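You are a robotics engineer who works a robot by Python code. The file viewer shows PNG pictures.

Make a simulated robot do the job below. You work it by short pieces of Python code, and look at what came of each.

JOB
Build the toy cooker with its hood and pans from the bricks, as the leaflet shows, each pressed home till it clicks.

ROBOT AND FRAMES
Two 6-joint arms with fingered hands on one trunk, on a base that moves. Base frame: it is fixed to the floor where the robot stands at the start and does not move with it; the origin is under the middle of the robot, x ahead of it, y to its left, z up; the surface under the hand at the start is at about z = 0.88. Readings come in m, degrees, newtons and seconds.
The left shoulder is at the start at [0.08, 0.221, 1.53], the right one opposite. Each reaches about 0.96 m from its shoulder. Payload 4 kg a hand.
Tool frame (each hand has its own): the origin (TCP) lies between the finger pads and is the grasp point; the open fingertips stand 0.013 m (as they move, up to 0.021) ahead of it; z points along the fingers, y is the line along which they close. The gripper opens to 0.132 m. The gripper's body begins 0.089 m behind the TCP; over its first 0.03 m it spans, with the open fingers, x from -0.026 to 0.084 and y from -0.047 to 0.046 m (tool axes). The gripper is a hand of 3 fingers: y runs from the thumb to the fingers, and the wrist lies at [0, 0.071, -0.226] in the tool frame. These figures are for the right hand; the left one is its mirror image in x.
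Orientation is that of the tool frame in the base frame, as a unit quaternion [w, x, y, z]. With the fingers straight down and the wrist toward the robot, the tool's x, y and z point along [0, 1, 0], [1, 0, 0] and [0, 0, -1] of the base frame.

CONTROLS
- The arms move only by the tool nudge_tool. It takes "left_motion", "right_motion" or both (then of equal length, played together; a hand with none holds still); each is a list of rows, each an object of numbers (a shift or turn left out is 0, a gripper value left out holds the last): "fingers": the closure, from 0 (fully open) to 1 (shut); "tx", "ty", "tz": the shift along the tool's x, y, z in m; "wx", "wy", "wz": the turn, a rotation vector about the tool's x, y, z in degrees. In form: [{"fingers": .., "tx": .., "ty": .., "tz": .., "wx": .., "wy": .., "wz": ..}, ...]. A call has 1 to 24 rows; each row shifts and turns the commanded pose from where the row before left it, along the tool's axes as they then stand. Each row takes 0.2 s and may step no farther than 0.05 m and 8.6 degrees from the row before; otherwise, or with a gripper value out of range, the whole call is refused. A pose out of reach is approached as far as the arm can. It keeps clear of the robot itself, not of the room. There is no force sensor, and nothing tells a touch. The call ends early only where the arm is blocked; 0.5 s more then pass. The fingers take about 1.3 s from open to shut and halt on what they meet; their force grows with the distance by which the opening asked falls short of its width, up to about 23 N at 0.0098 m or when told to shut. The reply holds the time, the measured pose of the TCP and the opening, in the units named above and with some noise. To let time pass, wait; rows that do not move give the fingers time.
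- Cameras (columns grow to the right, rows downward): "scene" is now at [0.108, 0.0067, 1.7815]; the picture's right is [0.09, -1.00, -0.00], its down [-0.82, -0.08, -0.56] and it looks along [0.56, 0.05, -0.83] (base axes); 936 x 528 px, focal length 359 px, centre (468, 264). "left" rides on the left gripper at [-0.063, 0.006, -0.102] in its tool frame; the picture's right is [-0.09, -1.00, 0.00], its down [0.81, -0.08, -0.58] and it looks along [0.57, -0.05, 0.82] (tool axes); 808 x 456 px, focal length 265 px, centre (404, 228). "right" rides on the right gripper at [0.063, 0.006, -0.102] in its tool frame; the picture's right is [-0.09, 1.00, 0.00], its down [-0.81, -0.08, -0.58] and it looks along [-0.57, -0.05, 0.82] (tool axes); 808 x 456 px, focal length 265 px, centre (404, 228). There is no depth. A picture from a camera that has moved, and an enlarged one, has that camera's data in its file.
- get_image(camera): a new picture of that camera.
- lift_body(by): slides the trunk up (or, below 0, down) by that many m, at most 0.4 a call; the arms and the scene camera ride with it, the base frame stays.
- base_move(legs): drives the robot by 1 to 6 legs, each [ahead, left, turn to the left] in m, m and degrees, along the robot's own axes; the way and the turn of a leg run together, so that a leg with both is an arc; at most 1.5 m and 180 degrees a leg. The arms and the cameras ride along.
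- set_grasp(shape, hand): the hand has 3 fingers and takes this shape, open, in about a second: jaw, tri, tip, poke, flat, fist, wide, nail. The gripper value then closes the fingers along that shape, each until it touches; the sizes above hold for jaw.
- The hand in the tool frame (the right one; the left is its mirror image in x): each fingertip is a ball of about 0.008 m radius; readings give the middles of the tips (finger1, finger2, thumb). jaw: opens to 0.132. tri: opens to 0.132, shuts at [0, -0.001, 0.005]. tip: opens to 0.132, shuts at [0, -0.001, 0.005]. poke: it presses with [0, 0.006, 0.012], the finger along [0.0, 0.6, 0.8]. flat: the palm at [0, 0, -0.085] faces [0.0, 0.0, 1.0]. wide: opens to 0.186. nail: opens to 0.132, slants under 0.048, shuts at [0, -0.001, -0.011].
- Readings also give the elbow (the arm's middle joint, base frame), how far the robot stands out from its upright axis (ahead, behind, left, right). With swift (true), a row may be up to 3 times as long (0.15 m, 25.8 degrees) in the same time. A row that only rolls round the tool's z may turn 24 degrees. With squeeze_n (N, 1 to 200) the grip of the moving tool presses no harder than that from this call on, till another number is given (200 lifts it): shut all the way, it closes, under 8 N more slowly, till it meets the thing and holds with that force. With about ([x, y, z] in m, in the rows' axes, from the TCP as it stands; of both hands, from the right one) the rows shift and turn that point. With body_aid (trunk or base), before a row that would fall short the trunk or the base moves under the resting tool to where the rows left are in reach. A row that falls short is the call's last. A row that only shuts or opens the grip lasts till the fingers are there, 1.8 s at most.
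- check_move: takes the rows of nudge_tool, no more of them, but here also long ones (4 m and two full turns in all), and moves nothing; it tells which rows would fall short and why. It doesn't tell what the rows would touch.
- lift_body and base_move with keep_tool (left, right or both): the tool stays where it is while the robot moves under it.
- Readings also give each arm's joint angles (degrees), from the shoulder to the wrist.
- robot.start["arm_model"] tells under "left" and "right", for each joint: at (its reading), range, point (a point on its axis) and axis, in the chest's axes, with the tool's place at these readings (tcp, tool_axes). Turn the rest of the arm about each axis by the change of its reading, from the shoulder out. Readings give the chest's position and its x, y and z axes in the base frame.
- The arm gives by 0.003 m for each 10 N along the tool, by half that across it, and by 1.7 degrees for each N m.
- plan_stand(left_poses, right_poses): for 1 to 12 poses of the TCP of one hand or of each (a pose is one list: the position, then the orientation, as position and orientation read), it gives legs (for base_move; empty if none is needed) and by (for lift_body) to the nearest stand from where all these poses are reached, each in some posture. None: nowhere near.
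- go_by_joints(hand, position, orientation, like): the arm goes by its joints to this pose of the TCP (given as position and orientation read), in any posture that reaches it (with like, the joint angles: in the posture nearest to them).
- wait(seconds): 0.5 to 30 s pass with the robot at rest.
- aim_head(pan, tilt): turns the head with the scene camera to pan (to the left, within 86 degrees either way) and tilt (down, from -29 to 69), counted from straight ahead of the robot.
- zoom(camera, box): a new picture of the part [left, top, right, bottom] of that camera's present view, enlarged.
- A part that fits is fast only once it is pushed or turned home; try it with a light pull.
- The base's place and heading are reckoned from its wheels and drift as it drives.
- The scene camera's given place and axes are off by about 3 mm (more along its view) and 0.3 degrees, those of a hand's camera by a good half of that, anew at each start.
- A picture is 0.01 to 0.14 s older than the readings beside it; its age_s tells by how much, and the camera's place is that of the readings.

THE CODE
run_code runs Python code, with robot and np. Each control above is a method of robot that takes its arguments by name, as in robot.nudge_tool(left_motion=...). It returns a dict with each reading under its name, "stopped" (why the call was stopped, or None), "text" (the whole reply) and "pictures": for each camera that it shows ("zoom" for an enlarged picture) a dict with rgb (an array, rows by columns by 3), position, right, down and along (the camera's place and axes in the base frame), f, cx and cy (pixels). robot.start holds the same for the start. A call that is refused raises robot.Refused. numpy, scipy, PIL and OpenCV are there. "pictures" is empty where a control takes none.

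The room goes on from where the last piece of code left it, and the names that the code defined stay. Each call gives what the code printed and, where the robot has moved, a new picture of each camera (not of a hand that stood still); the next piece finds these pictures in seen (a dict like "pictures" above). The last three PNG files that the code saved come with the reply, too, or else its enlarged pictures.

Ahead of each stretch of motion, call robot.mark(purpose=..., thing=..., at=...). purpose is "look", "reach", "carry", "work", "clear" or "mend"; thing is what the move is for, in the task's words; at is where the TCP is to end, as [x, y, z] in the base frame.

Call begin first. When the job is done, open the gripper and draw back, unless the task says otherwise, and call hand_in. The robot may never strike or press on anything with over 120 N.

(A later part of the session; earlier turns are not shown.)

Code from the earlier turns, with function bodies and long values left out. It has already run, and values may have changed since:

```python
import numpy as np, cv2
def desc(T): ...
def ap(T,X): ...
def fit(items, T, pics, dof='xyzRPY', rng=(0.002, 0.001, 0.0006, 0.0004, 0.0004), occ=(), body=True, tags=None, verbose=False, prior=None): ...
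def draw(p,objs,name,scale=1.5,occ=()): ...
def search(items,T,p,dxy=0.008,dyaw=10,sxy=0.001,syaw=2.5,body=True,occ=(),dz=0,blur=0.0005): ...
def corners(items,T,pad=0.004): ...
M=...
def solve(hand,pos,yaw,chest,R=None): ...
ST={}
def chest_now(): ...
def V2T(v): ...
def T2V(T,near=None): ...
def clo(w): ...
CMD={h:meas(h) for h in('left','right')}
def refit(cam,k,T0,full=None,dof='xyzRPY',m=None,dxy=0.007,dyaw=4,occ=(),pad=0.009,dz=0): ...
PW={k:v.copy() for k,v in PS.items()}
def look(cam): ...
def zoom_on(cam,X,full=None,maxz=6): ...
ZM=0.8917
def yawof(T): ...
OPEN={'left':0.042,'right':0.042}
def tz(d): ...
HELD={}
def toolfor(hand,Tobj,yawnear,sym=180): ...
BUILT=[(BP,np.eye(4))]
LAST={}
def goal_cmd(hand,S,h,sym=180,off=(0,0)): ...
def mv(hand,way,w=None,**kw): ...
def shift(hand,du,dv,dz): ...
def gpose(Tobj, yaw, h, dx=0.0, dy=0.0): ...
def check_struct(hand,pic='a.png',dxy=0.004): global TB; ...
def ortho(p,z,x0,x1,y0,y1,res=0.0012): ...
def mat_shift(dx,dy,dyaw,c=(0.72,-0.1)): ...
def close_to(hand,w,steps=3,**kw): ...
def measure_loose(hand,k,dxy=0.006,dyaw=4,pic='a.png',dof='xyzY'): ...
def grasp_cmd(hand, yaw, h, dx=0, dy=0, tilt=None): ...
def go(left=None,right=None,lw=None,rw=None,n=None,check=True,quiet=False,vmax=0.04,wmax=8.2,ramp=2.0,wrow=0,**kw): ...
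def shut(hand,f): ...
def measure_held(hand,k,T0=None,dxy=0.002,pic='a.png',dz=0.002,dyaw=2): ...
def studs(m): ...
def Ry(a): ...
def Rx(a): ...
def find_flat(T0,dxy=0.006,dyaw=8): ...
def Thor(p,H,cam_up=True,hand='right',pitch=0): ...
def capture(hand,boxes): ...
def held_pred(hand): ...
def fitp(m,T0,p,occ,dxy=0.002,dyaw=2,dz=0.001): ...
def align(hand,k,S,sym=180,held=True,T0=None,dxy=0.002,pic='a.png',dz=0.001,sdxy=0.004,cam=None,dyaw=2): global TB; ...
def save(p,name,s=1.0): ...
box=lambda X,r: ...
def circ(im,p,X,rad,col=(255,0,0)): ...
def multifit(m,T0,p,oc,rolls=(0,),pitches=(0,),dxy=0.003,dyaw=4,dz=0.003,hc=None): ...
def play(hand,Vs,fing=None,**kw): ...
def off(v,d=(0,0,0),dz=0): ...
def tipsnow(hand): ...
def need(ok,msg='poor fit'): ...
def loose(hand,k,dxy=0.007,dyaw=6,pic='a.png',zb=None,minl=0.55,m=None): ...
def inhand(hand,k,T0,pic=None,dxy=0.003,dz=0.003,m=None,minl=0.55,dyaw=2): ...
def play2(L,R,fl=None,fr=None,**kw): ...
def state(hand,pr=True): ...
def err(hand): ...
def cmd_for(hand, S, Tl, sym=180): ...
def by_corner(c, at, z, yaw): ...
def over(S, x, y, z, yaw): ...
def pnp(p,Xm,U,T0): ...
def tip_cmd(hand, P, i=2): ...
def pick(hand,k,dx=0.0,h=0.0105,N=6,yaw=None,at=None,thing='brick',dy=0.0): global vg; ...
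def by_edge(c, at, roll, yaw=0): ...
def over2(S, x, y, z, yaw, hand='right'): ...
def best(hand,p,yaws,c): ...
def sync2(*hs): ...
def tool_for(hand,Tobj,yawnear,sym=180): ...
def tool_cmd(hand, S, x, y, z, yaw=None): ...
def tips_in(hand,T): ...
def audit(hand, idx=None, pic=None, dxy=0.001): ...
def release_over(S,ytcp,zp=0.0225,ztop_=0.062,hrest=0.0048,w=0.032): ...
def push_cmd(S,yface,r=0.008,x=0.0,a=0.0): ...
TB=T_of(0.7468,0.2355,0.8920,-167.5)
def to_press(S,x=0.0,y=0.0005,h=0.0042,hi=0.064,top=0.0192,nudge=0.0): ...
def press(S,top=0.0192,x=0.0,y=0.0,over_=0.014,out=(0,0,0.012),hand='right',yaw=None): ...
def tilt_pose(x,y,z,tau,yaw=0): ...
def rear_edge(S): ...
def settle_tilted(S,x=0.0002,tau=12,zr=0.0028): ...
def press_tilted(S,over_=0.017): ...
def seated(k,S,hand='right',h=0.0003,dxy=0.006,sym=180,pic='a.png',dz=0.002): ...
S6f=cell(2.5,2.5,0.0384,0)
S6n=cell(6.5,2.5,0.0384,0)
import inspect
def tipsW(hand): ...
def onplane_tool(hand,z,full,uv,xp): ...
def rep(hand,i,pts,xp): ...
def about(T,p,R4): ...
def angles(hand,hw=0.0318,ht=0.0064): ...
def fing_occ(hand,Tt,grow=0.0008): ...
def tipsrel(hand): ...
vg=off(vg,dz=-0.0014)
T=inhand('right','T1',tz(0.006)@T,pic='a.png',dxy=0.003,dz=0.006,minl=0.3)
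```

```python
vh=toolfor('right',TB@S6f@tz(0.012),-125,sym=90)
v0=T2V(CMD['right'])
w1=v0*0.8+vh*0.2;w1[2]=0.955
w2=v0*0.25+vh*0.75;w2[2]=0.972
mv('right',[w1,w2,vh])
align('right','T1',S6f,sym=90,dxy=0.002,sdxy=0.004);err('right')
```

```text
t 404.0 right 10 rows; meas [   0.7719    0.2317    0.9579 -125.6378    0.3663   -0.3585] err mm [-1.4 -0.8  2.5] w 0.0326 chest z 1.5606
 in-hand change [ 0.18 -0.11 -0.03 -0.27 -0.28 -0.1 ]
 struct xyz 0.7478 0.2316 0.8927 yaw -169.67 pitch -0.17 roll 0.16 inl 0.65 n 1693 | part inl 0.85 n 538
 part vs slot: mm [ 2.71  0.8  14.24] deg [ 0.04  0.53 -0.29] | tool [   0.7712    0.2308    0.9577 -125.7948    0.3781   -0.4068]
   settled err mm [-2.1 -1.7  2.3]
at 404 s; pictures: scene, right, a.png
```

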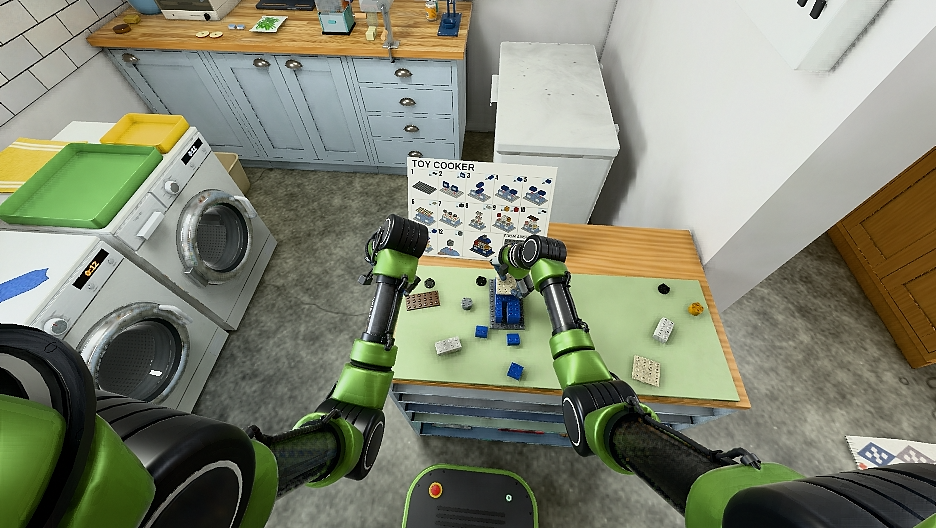

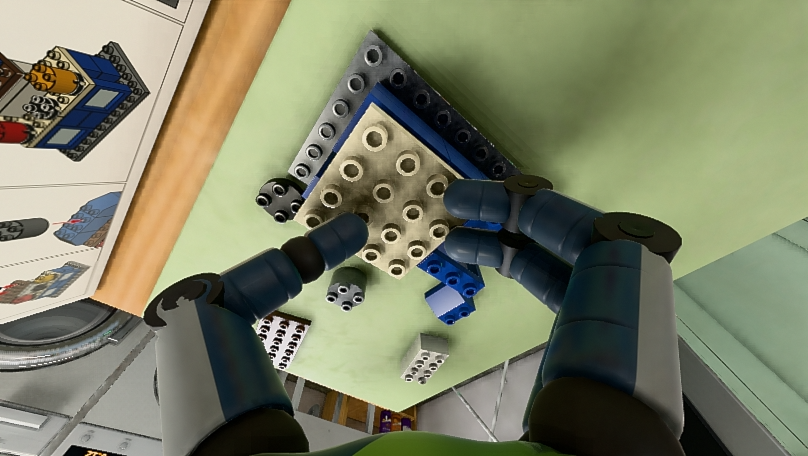

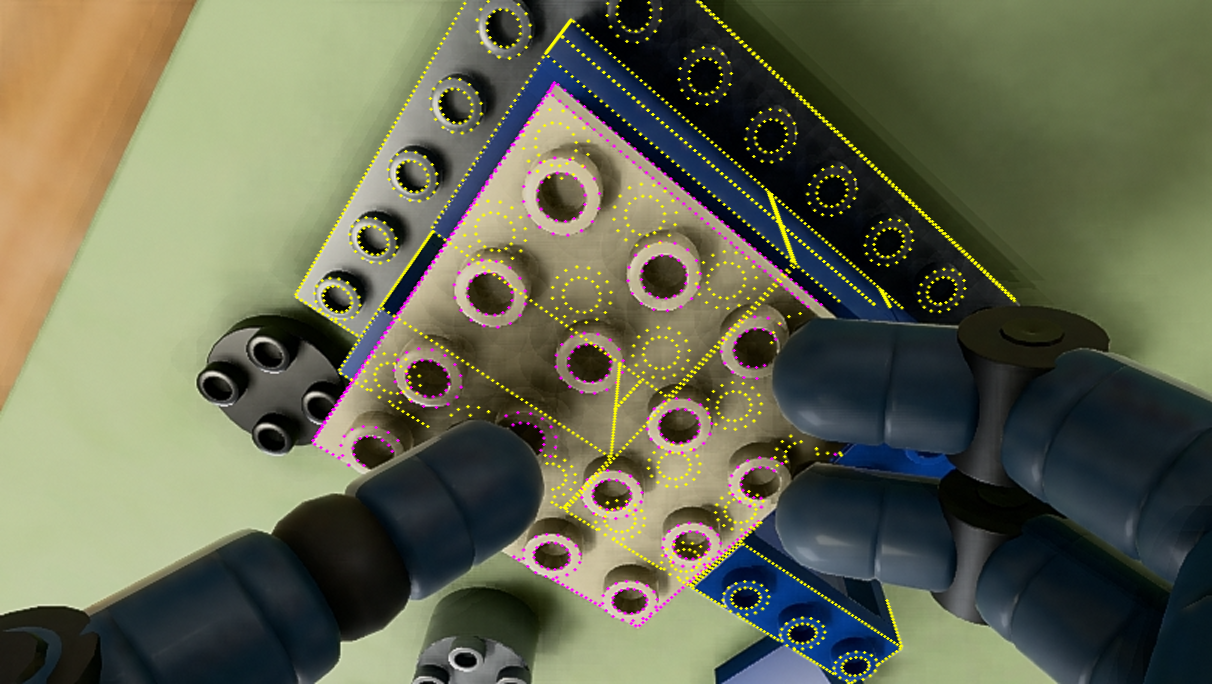

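```python
g=goal_cmd('right',S6f,0.0062,sym=90)
play('right',[off(g,dz=0.004),off(g,dz=0.001),g])
align('right','T1',S6f,sym=90,dxy=0.001,sdxy=0.002);err('right')
```

```text
t 405.0 err mm [ 0.3 -0.7  0.9] w 0.0326 None
 in-hand change [-0.01  0.    0.   -0.01  0.06  0.02]
 struct xyz 0.7488 0.2314 0.8921 yaw -169.68 pitch 0.02 roll 0.10 inl 0.70 n 1643 | part inl 0.86 n 539
 part vs slot: mm [-2.01 -0.21  5.6 ] deg [ 0.15 -0.17 -0.19] | tool [   0.7766    0.2323    0.9487 -125.7268    0.2618    0.034 ]
   settled err mm [ 0.7 -1.4  1.3]
at 405 s; pictures: scene, right, a.png
```

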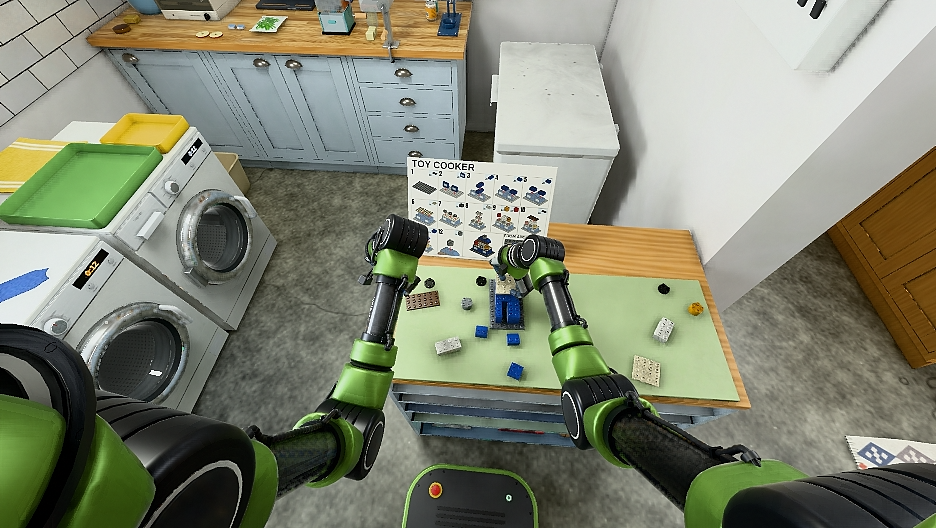

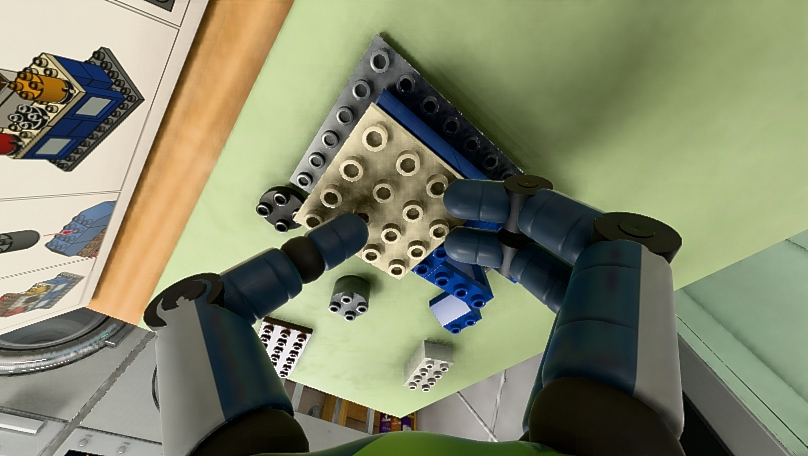

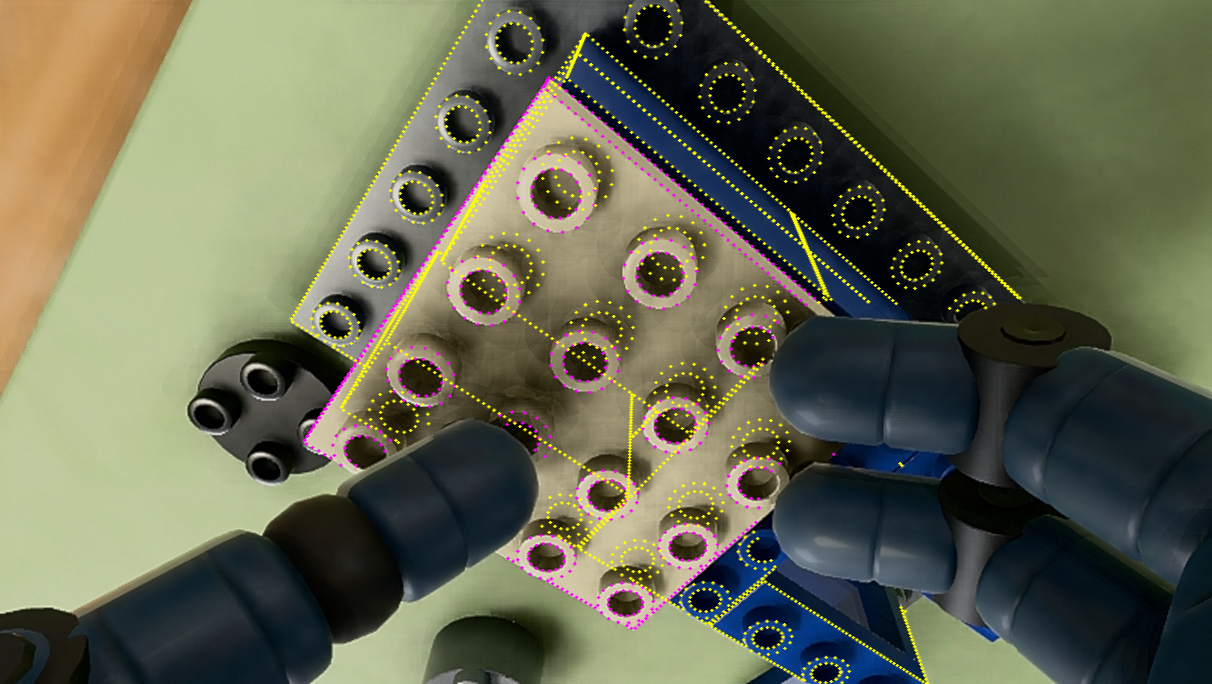

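```python
g=goal_cmd('right',S6f,0.0046,sym=90,off=(-0.0005,0))
play('right',[g])
align('right','T1',S6f,sym=90,dxy=0.001,sdxy=0.002);err('right')
```

```text
t 405.7 err mm [ 1.3 -0.1  1.3] w 0.0326 None
 in-hand change [-0.01 -0.   -0.03  0.01 -0.06 -0.02]
 struct xyz 0.7487 0.2322 0.8926 yaw -169.68 pitch -0.07 roll 0.10 inl 0.65 n 1733 | part inl 0.85 n 538
 part vs slot: mm [-0.76 -0.49  4.37] deg [ 0.19 -0.11  0.22] | tool [   0.7753    0.2332    0.9479 -125.2943    0.2008    0.1157]
   settled err mm [ 0.9 -0.1  1.6]
at 406 s; pictures: scene, a.png
```

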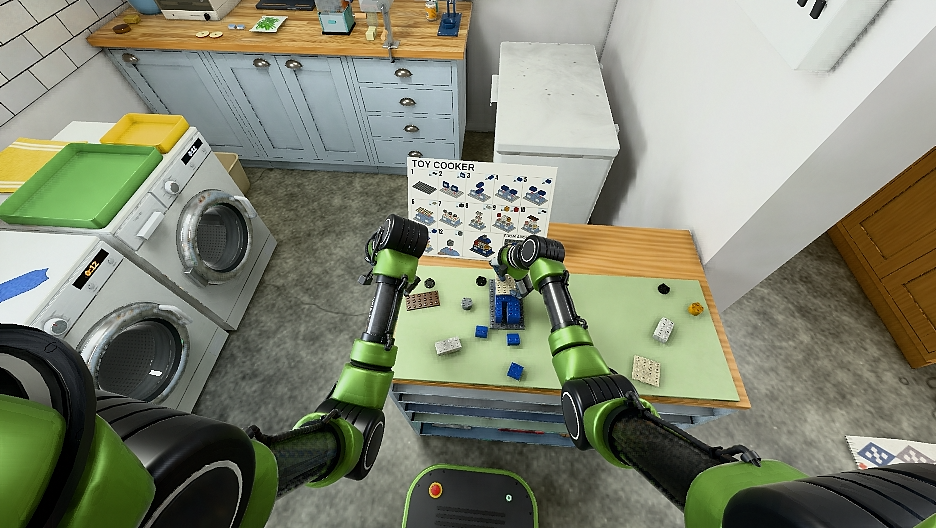

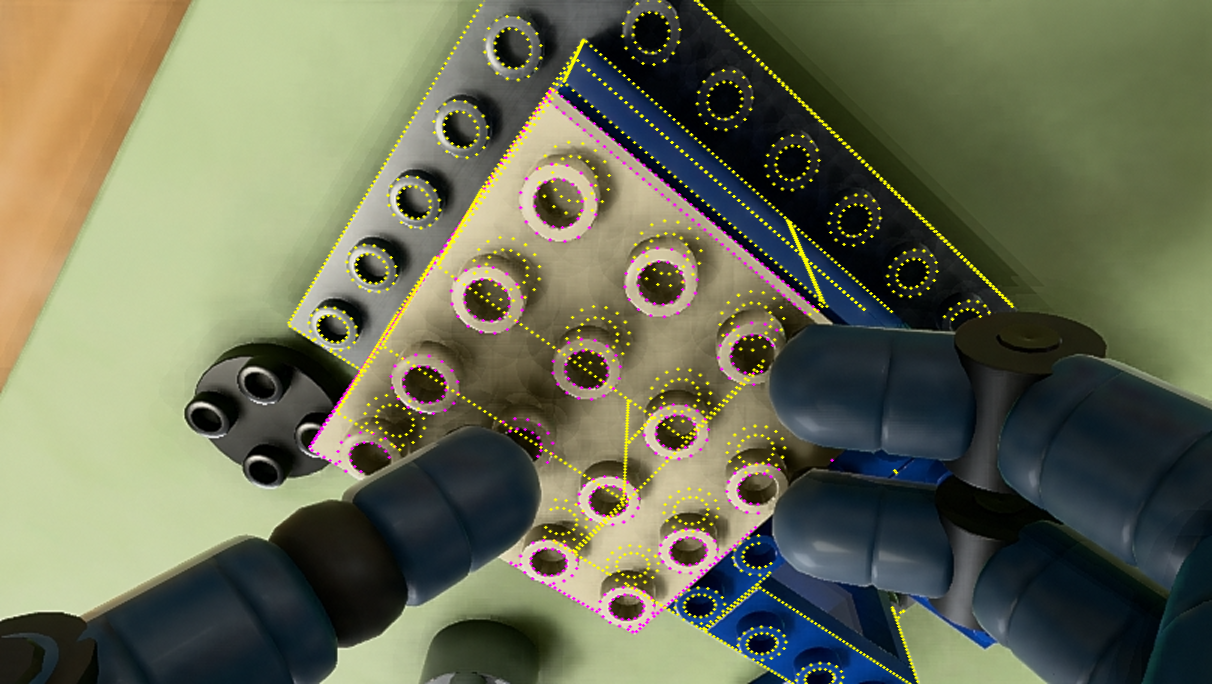

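```python
robot.mark(purpose='work',thing='tan 4x4 plate',at=[0.775,0.233,0.943])
g=goal_cmd('right',S6f,0.0038,sym=90,off=(-0.0003,-0.0002))
play('right',[g,off(g,dz=-0.002),off(g,dz=-0.0045)])
align('right','T1',S6f,sym=90,dxy=0.001,sdxy=0.002,dz=0.002);err('right');tipsrel('right')
```

```text
t 406.5 err mm [ 1.3 -0.2  6.4] w 0.0335 None
 in-hand change [-0.18 -0.3   0.93 -0.39 -0.02 -0.01]
 struct xyz 0.7488 0.2315 0.8915 yaw -169.71 pitch 0.00 roll 0.17 inl 0.66 n 1700 | part inl 0.85 n 534
 part vs slot: mm [-0.6  -0.5   4.13] deg [-0.1   0.13 -0.15] | tool [   0.7752    0.2327    0.9457 -125.6836    0.8402   -0.0615]
   settled err mm [ 1.2 -0.2  4.4]
   tips from part origin, tool axes, height mm [[10.3, 31.8, 17.6], [-14.1, 32.3, 17.2], [-1.7, -17.0, 19.0]]
at 407 s; pictures: scene, a.png
```

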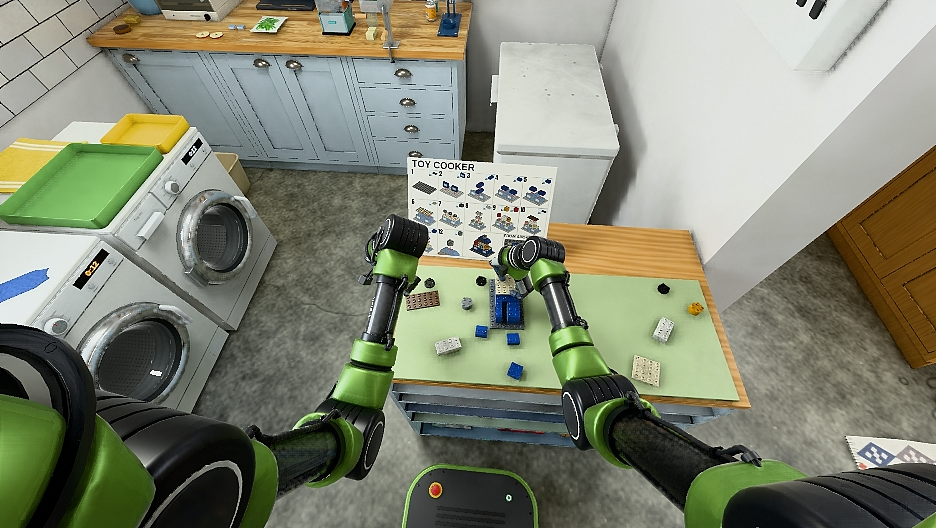

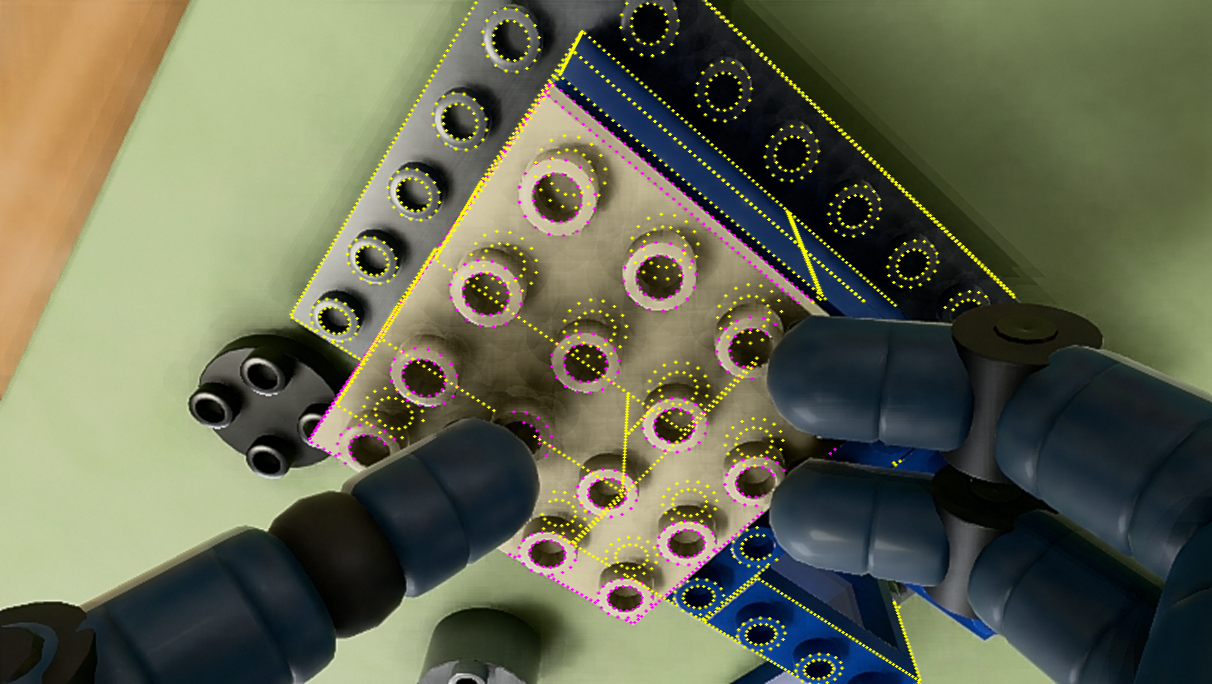

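```python
d=(TB@S6f)[:3,:3]@np.array([0.0009,0.0007,0])
g2=off(g,d)
play('right',[off(g,dz=-0.001),off(g2,dz=-0.0005),off(g2,dz=-0.002),off(g2,dz=-0.005)])
align('right','T1',S6f,sym=90,dxy=0.001,sdxy=0.002,dz=0.002);err('right');tipsrel('right')
```

```text
t 407.6 err mm [0.1 0.7 4.2] w 0.033 None
 in-hand change [-0.11  0.03 -0.18 -0.12  0.28 -0.01]
 struct xyz 0.7481 0.2323 0.8918 yaw -169.86 pitch -0.13 roll 0.05 inl 0.64 n 1840 | part inl 0.85 n 536
 part vs slot: mm [-0.11  0.1   3.48] deg [ 0.08 -0.17 -0.02] | tool [   0.7745    0.2327    0.9454 -125.7014    0.8704    0.0835]
   settled err mm [1.2 0.6 4.6]
   tips from part origin, tool axes, height mm [[10.4, 31.7, 17.8], [-14.0, 32.2, 17.4], [-1.6, -17.1, 19.2]]
at 408 s; pictures: scene, a.png
```

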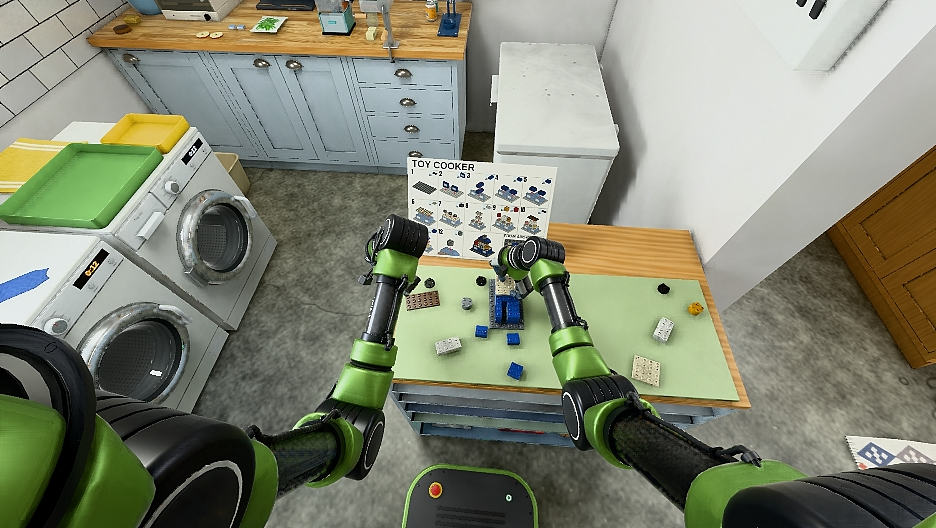

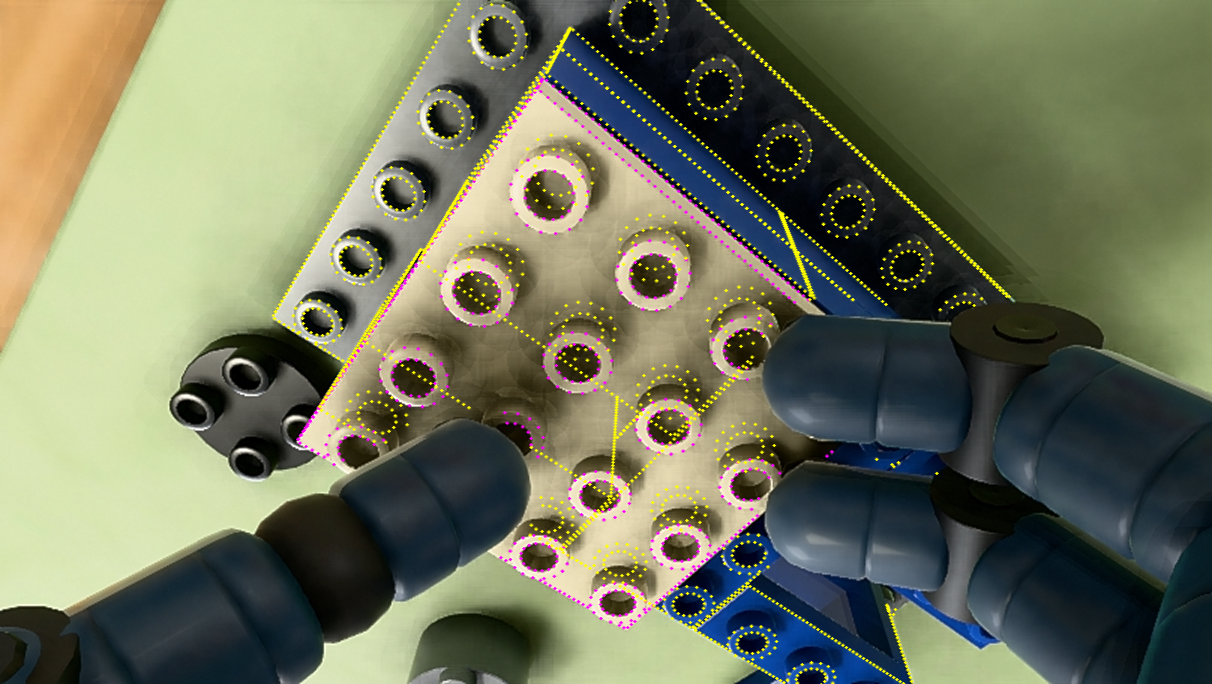

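```python
def lean(v,dz,ang,p=(0,0,0)):
    return T2V(about(V2T(off(v,dz=dz)),p,Rx(ang)),v[3])
play('right',[lean(g2,-0.009,-1.2),lean(g2,-0.013,-1.8),lean(g2,-0.017,-2.4),lean(g2,-0.017,-2.4)])
align('right','T1',S6f,sym=90,dxy=0.002,sdxy=0.003,dz=0.003);err('right');tipsrel('right')
```

```text
t 408.7 err mm [ 2.7  2.2 15.1] w 0.0356 None
 in-hand change [-1.5  -1.2   1.51  1.6  -0.73 -0.09]
 struct xyz 0.7476 0.2312 0.8926 yaw -169.61 pitch 0.09 roll 0.64 inl 0.70 n 1690 | part inl 0.82 n 539
 part vs slot: mm [-0.17  0.3   2.76] deg [-0.6  -0.47 -0.17] | tool [   0.7751    0.2335    0.9443 -125.5083   -0.7558    0.6155]
   settled err mm [ 1.8  1.5 15.5]
   tips from part origin, tool axes, height mm [[11.0, 31.8, 15.1], [-13.4, 32.3, 16.3], [-1.7, -18.2, 20.1]]
at 409 s; pictures: scene, a.png
```

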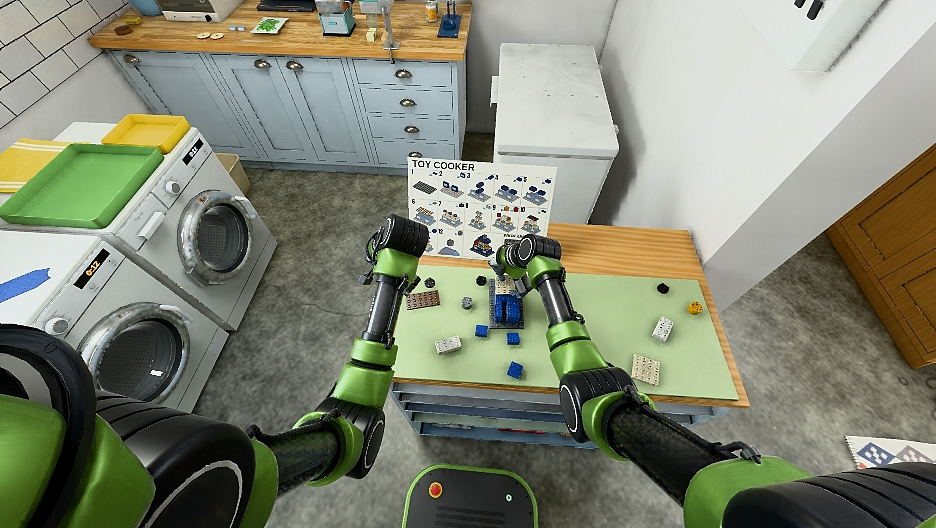

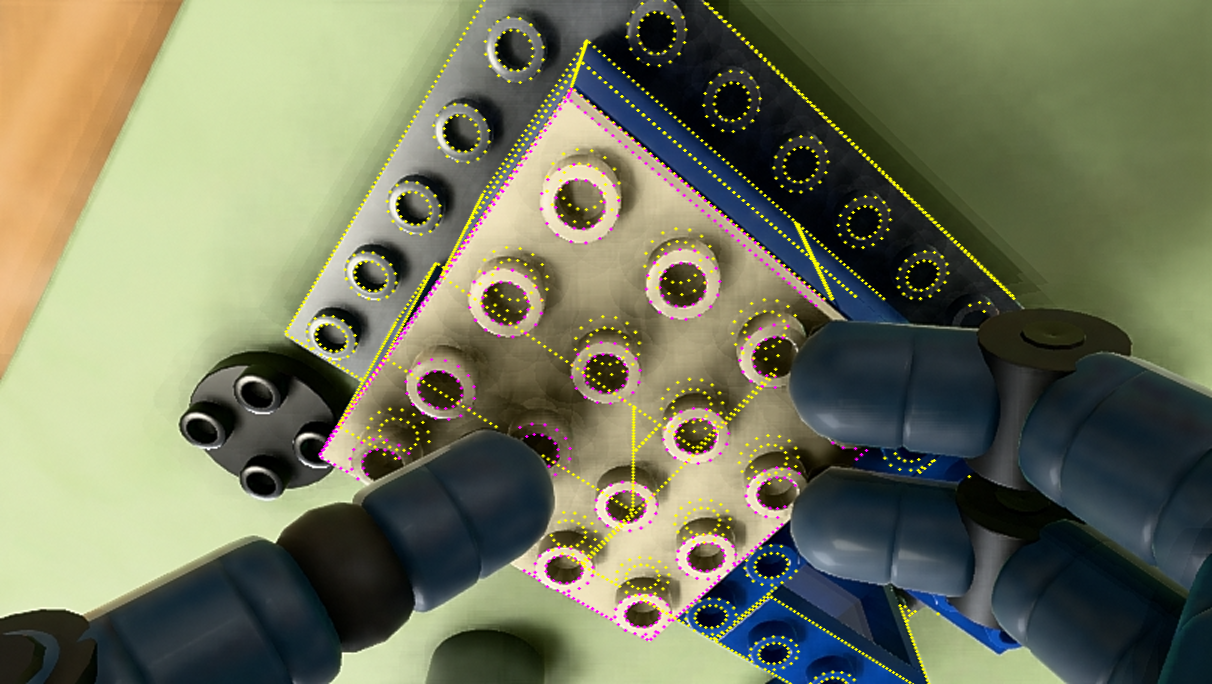

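```python
play('right',[lean(g2,-0.020,-1.5),lean(g2,-0.022,-0.8),lean(g2,-0.023,-2.4),lean(g2,-0.023,-3.6),lean(g2,-0.023,-2.4)])
align('right','T1',S6f,sym=90,dxy=0.002,sdxy=0.003,dz=0.003);err('right');tipsrel('right')
```

```text
t 410.1 err mm [ 3.   3.3 18. ] w 0.0367 None
 in-hand change [-0.55 -0.48  0.75  0.35 -0.28 -0.04]
 struct xyz 0.7482 0.2336 0.8933 yaw -169.74 pitch -0.02 roll -0.01 inl 0.64 n 1844 | part inl 0.81 n 529
 part vs slot: mm [-0.07 -0.05 -0.02] deg [-0.21  0.1  -0.1 ] | tool [   0.7761    0.2363    0.9413 -125.5239   -0.8058    0.436 ]
   settled err mm [ 2.9  4.2 18.5]
   tips from part origin, tool axes, height mm [[10.7, 32.5, 14.9], [-13.1, 32.3, 15.8], [-1.4, -17.1, 18.1]]
at 410 s; pictures: scene, right, a.png
```

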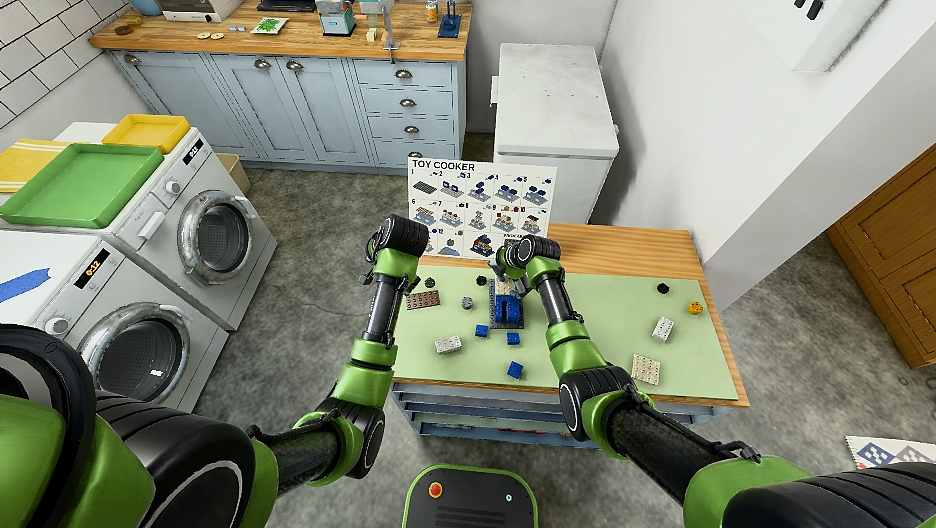

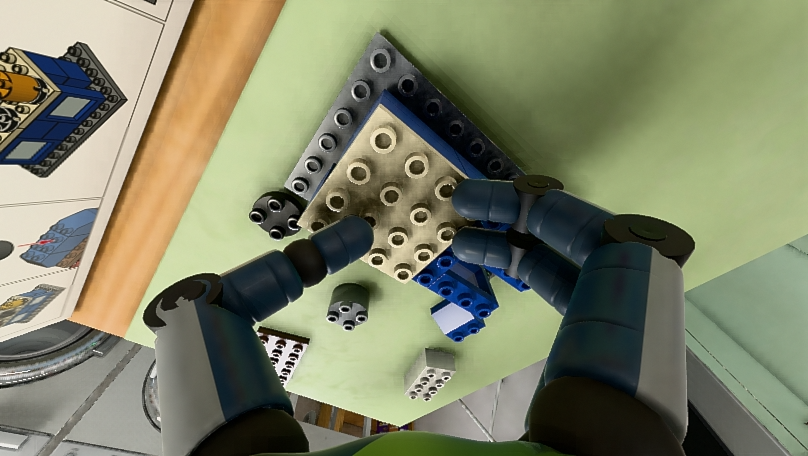

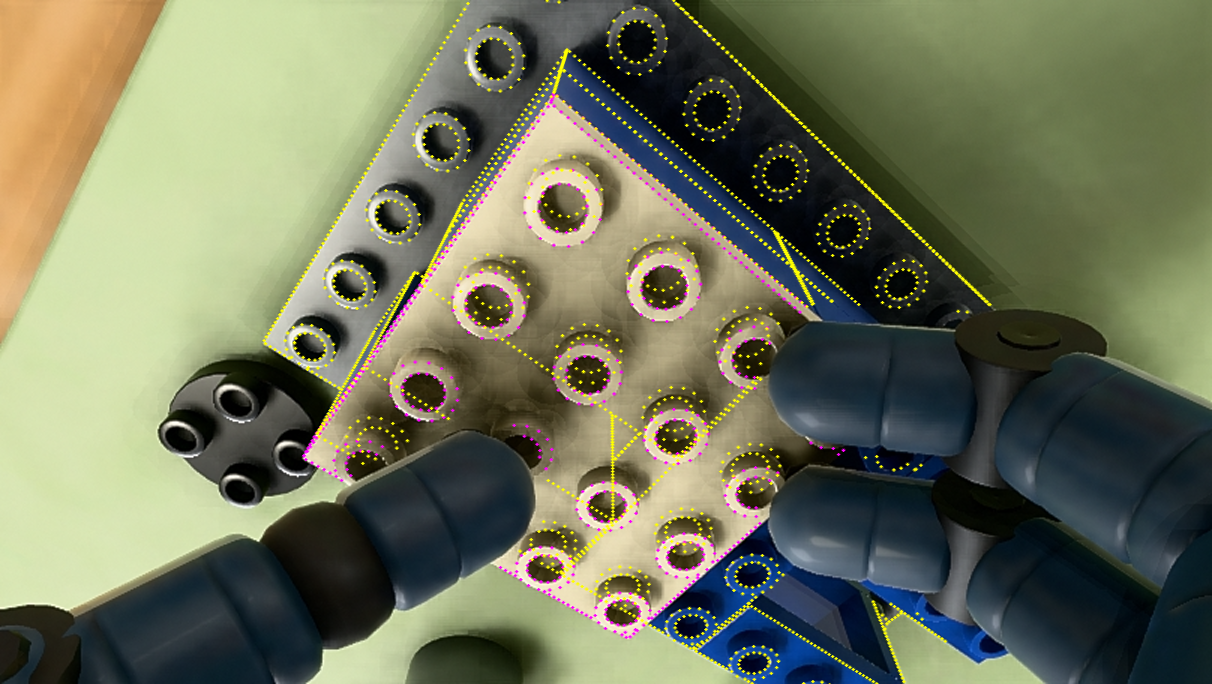

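```python
robot.mark(purpose='clear',thing='tan 4x4 plate',at=[0.775,0.233,0.96])
play('right',[lean(g2,-0.014,-1.4),lean(g2,-0.007,-0.4),lean(g2,-0.004,0),lean(g2,-0.002,0),lean(g2,0.004,0),lean(g2,0.014,0)],fing=[None,None,clo(0.041),None,None,None]);OPEN['right']=0.041
seated('T1',S6f,sym=90);err('right');print(ST['right_grip_width'])
```

```text
t 411.8 err mm [-0.2 -0.   1.5] w 0.0414 None
 struct xyz 0.7481 0.2315 0.8924 yaw -170.04 pitch -0.06 roll 0.16 inl 0.46 n 1720
 struct xyz 0.7481 0.2315 0.8924 yaw -169.99 pitch -0.14 roll 0.18 inl 0.62 n 2110 | part inl 0.85 n 620
 part vs slot: mm [-0.01 -0.    0.05] deg [-0.24  0.21 -0.13] | tool [   0.7742    0.2321    0.9604 -125.595     0.4458    0.0798]
   settled err mm [1.  0.1 0.6]
0.0414
at 412 s; pictures: scene, right, a.png
```

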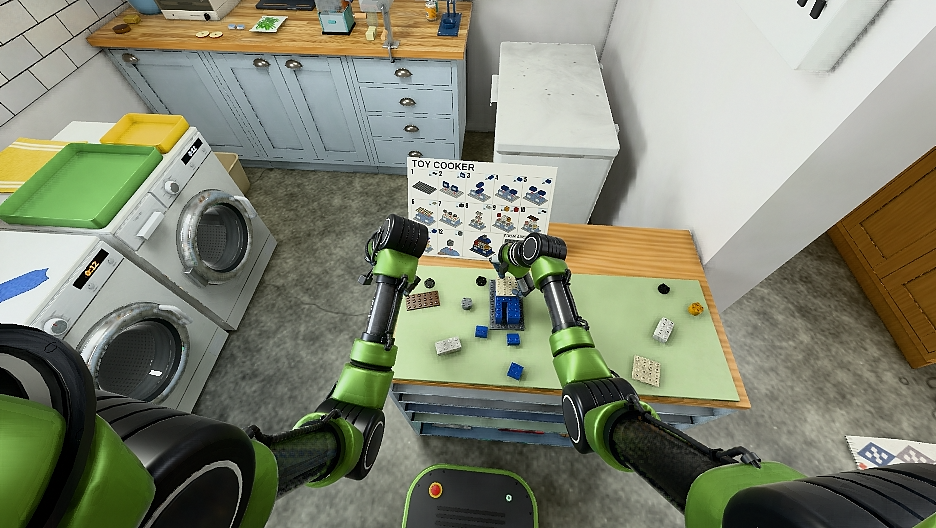

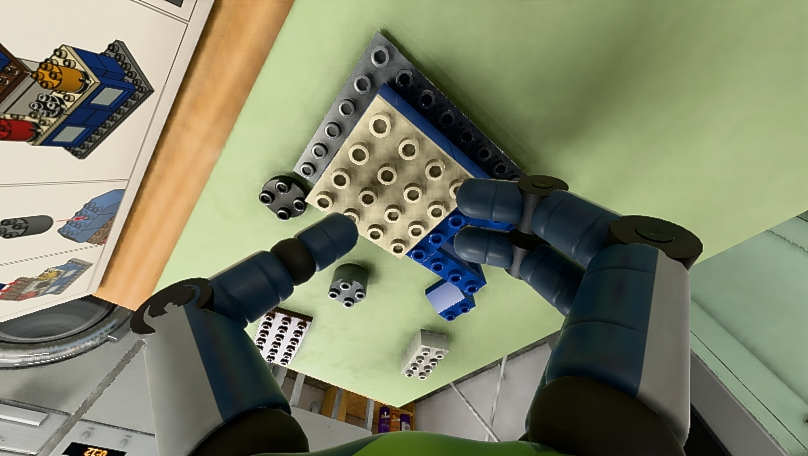

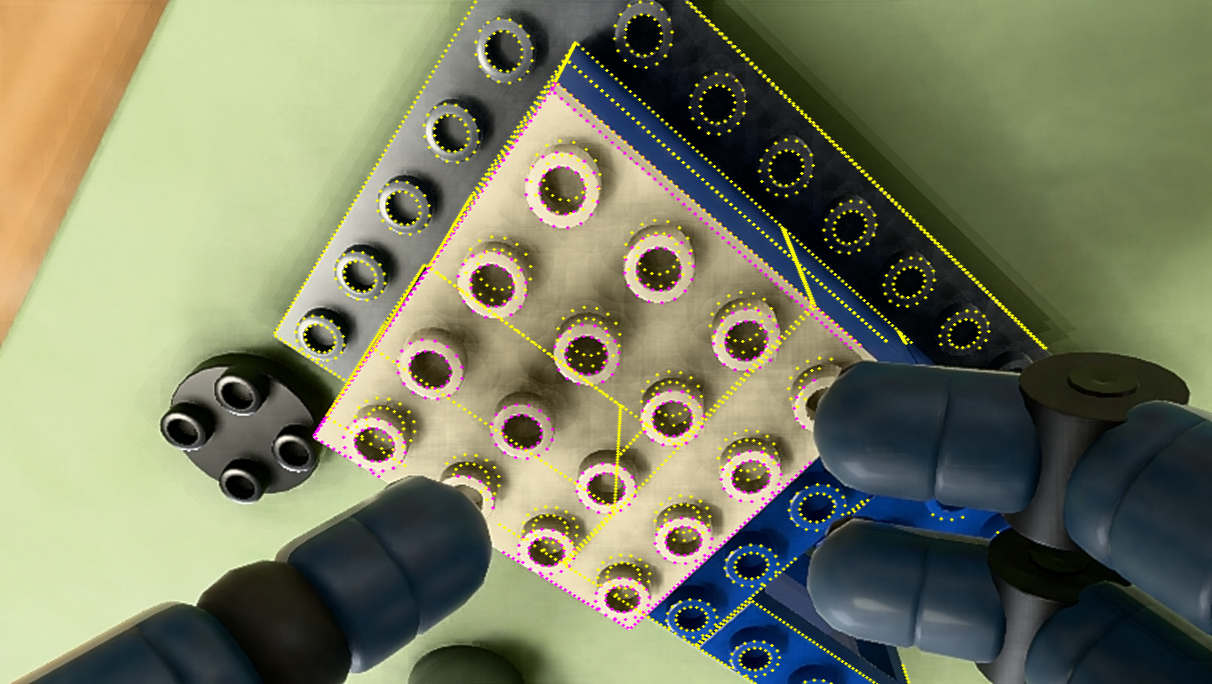

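```python
BUILT.append((M['T'],S6f))
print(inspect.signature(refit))
full=look('scene')
m=M['T'];T0=PW['T2'].copy();T0[2,3]=ZM
p=zoom_on('scene',corners(m,T0,0.02),full)
T,s_=search(m,T0,p,dxy=0.014,dyaw=8,sxy=0.002,syaw=2)
T,i=fit(m,T,[p],dof='xyY');print(desc(T),i['inl']);draw(p,[(m,T)],'b.png');PW['T2']=T
yw=yawof(T)-135
vh=gpose(T,yw,0,dx=0,dy=0.0078);vh[2]=ZM+0.018
print(vh,solve('right',vh[:3],yw,chest_now()))
```

```text
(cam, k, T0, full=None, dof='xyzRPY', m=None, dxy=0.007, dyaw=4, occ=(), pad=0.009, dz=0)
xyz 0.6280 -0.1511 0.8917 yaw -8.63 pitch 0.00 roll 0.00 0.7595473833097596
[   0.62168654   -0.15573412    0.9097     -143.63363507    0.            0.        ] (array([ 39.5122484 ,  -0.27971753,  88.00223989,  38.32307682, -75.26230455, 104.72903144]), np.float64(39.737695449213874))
at 412 s; pictures: b.png
```

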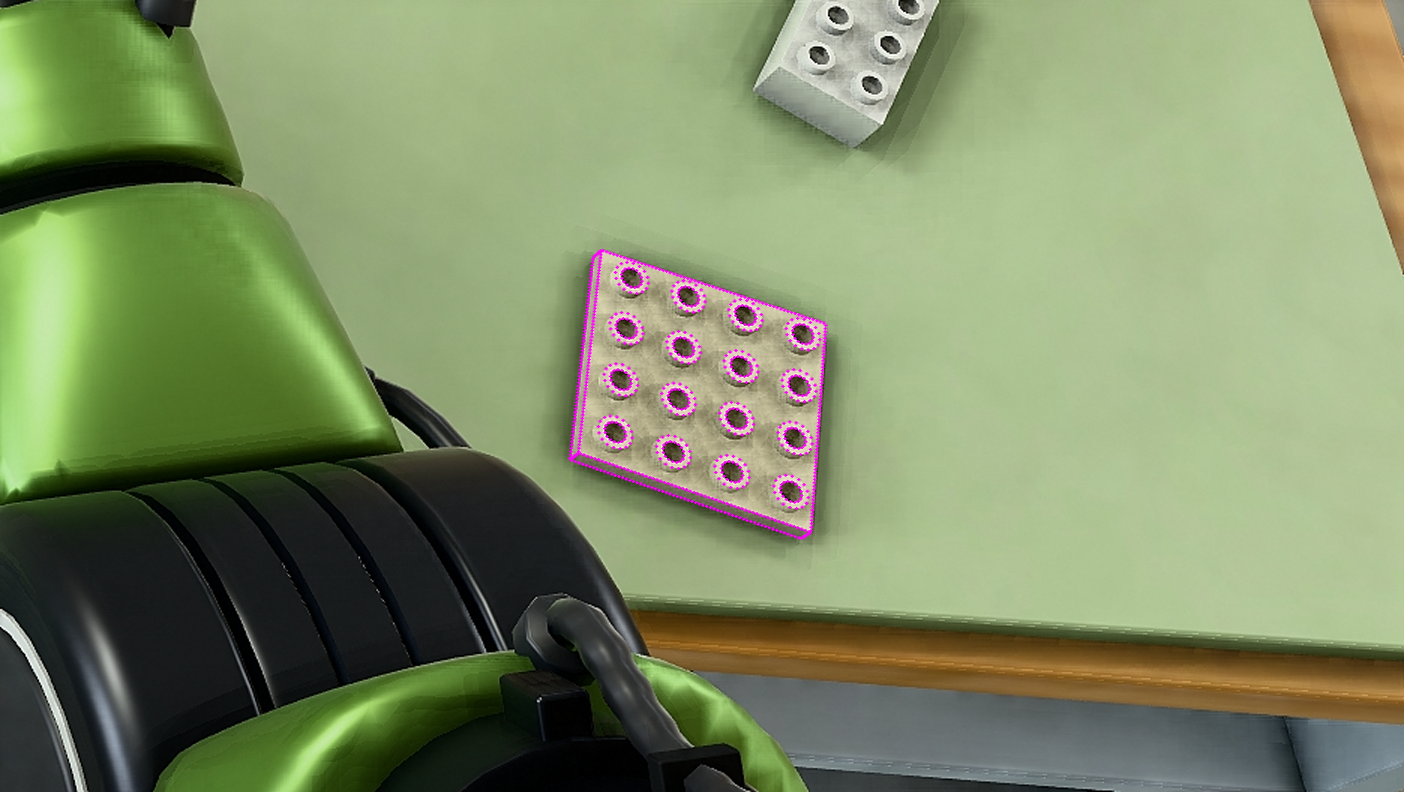

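```python
robot.mark(purpose='reach',thing='second tan 4x4 plate',at=[float(vh[0]),float(vh[1]),0.8985])
v0=T2V(CMD['right'])
w1=v0*0.75+vh*0.25;w1[2]=0.972
w2=v0*0.12+vh*0.88;w2[2]=0.94
mv('right',[w1,w2,vh])
T=loose('right','T2',dxy=0.007,dyaw=4,minl=0.4);err('right');print(ST['right_fingertips'],ST['right_grip_width'])
```

```text
t 415.1 right 12 rows; meas [   0.6205   -0.1554    0.9101 -143.8473    0.2059    0.1524] err mm [-1.2  0.3  0.4] w 0.0411 chest z 1.5612
  T2 xyz 0.6273 -0.1472 0.8924 yaw -8.65 pitch 0.00 roll 0.00 | tool xyz -0.0006 -0.0090 0.0185 yaw -45.19 pitch 0.05 roll 179.79 inl 0.90
   settled err mm [-1.3  2.6  1.2]
[[0.0119, 0.0291, -0.0111], [-0.0123, 0.0281, -0.011], [-0.0001, -0.0291, -0.0126]] 0.0411
at 415 s; pictures: scene, right, a.png
```

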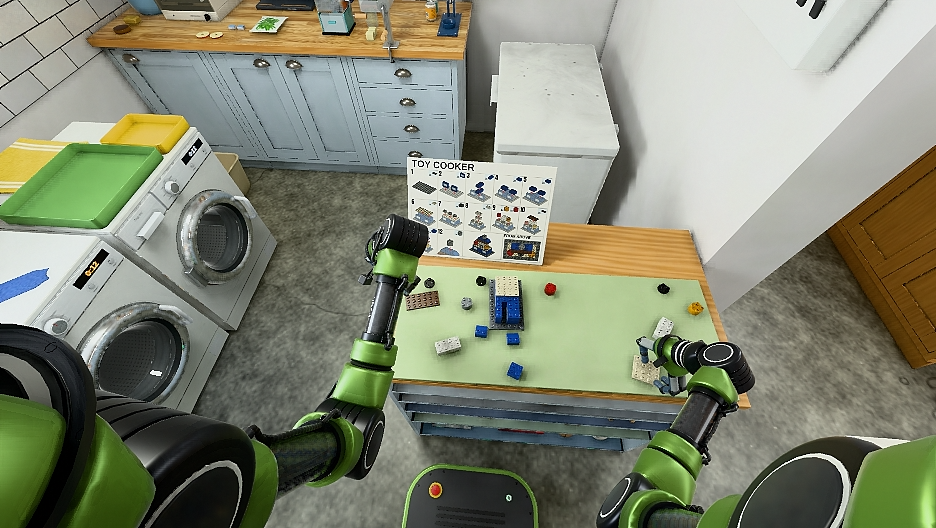

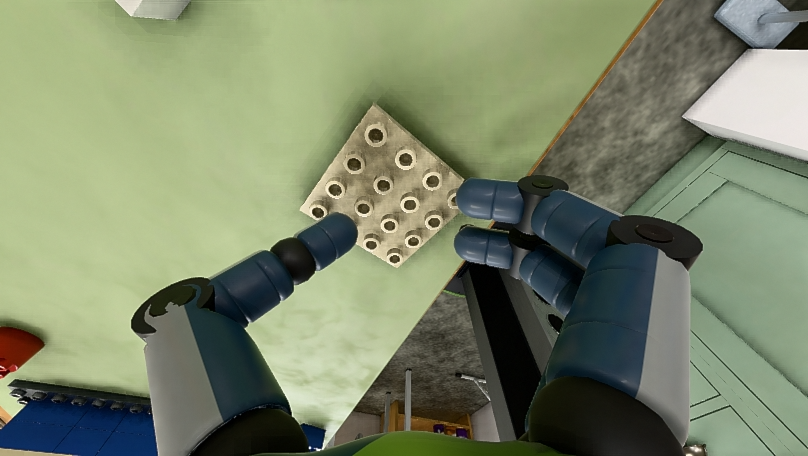

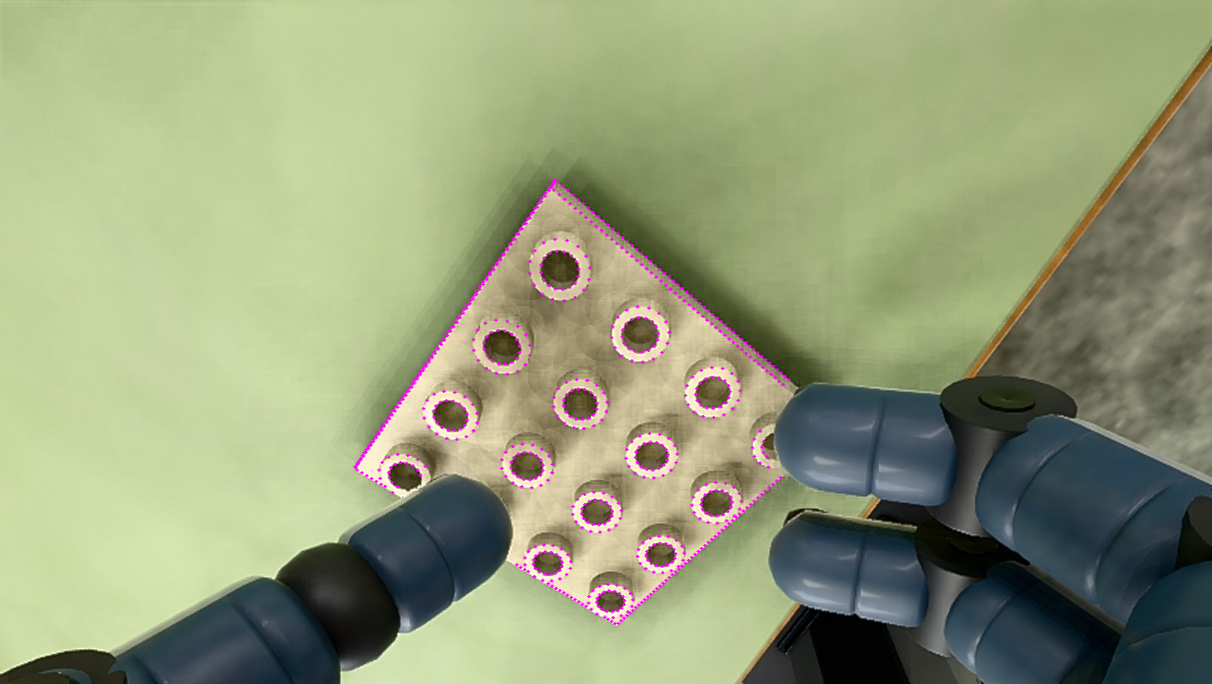

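```python
def ndown(hand,k,yaw,dy,dx=0.0,hb=0.0064,minl=0.3):
    global vg
    T=LAST['T'];vg=grasp_cmd(hand,yaw,hb+0.0001-0.005,dx=dx,dy=dy)
    play(hand,[off(vg,dz=0.005),off(vg,dz=0.0015),vg])
    T=inhand(hand,k,T,pic='b.png',dxy=0.002,dz=0.002,minl=minl);H=HELD[hand]
    e=np.array([H[0,3]+dx,H[1,3]+dy,H[2,3]-hb-0.0003]);print('   off mm',(e*1000).round(1))
    if abs(e[2])>0.0008 or abs(e[0])>0.0018 or abs(e[1])>0.002:
        vg=off(vg,CMD[hand][:3,:3]@(e*np.array([0.7,0.7,1.0])));play(hand,[vg])
        T=inhand(hand,k,T,pic='b.png',dxy=0.002,dz=0.002,minl=minl)
    tipsrel(hand);return T
def nlift(hand,k,thing,at,N=5,minl=0.3):
    T=LAST['T'];shut(hand,N)
    T=inhand(hand,k,T,pic='b.png',dxy=0.003,dz=0.002,minl=minl,dyaw=4);tipsrel(hand)
    robot.mark(purpose='carry',thing=thing,at=[float(x) for x in at])
    play(hand,[off(vg,dz=0.003),off(vg,dz=0.009)])
    T=inhand(hand,k,tz(0.006)@T,pic='a.png',dxy=0.003,dz=0.006,minl=minl);return T
T=ndown('right','T2',yawof(T)-135,0.0078)
T=nlift('right','T2','second tan 4x4 plate',[0.71,0.221,0.943])
```

```text
t 416.3 err mm [-1.4  0.5  0.4] w 0.0411 None
 world xyz 0.6272 -0.1472 0.8908 yaw -8.66 pitch 0.18 roll 0.14 | tool xyz -0.0005 -0.0082 0.0066 yaw -45.19 pitch -0.12 roll -179.90 inl 0.87 [[11.9, 29.1, -11.1], [-12.3, 28.1, -11.0], [-0.1, -29.1, -12.6]]
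   off mm [-0.5 -0.4 -0.1]
   tips from part origin, tool axes, height mm [[12.4, 37.3, 17.7], [-11.8, 36.3, 17.6], [0.4, -20.9, 19.2]]
 t 417.2 w 0.0327 tips [[0.0112, 0.0248, -0.011], [-0.0115, 0.0255, -0.0097], [0.0, -0.0244, -0.0135]] gap 0.0325 None
 world xyz 0.6261 -0.1481 0.8909 yaw -9.07 pitch 0.25 roll 0.15 | tool xyz -0.0006 -0.0070 0.0070 yaw -44.80 pitch -0.24 roll -179.94 inl 0.86 [[11.2, 24.8, -11.0], [-11.5, 25.5, -9.7], [0.0, -24.4, -13.5]]
   tips from part origin, tool axes, height mm [[11.8, 31.8, 18.0], [-10.9, 32.5, 16.7], [0.6, -17.4, 20.5]]
 t 418.1 err mm [-1.   2.7  1.7] w 0.0307 None
 world xyz 0.6277 -0.1487 0.8983 yaw -9.21 pitch 0.43 roll -0.60 | tool xyz -0.0005 -0.0071 0.0077 yaw -44.73 pitch -0.44 roll 179.27 inl 0.86 [[12.0, 24.9, -10.2], [-11.6, 24.1, -10.6], [-0.5, -23.6, -11.8]]
at 418 s; pictures: scene, right, b.png, a.png
```

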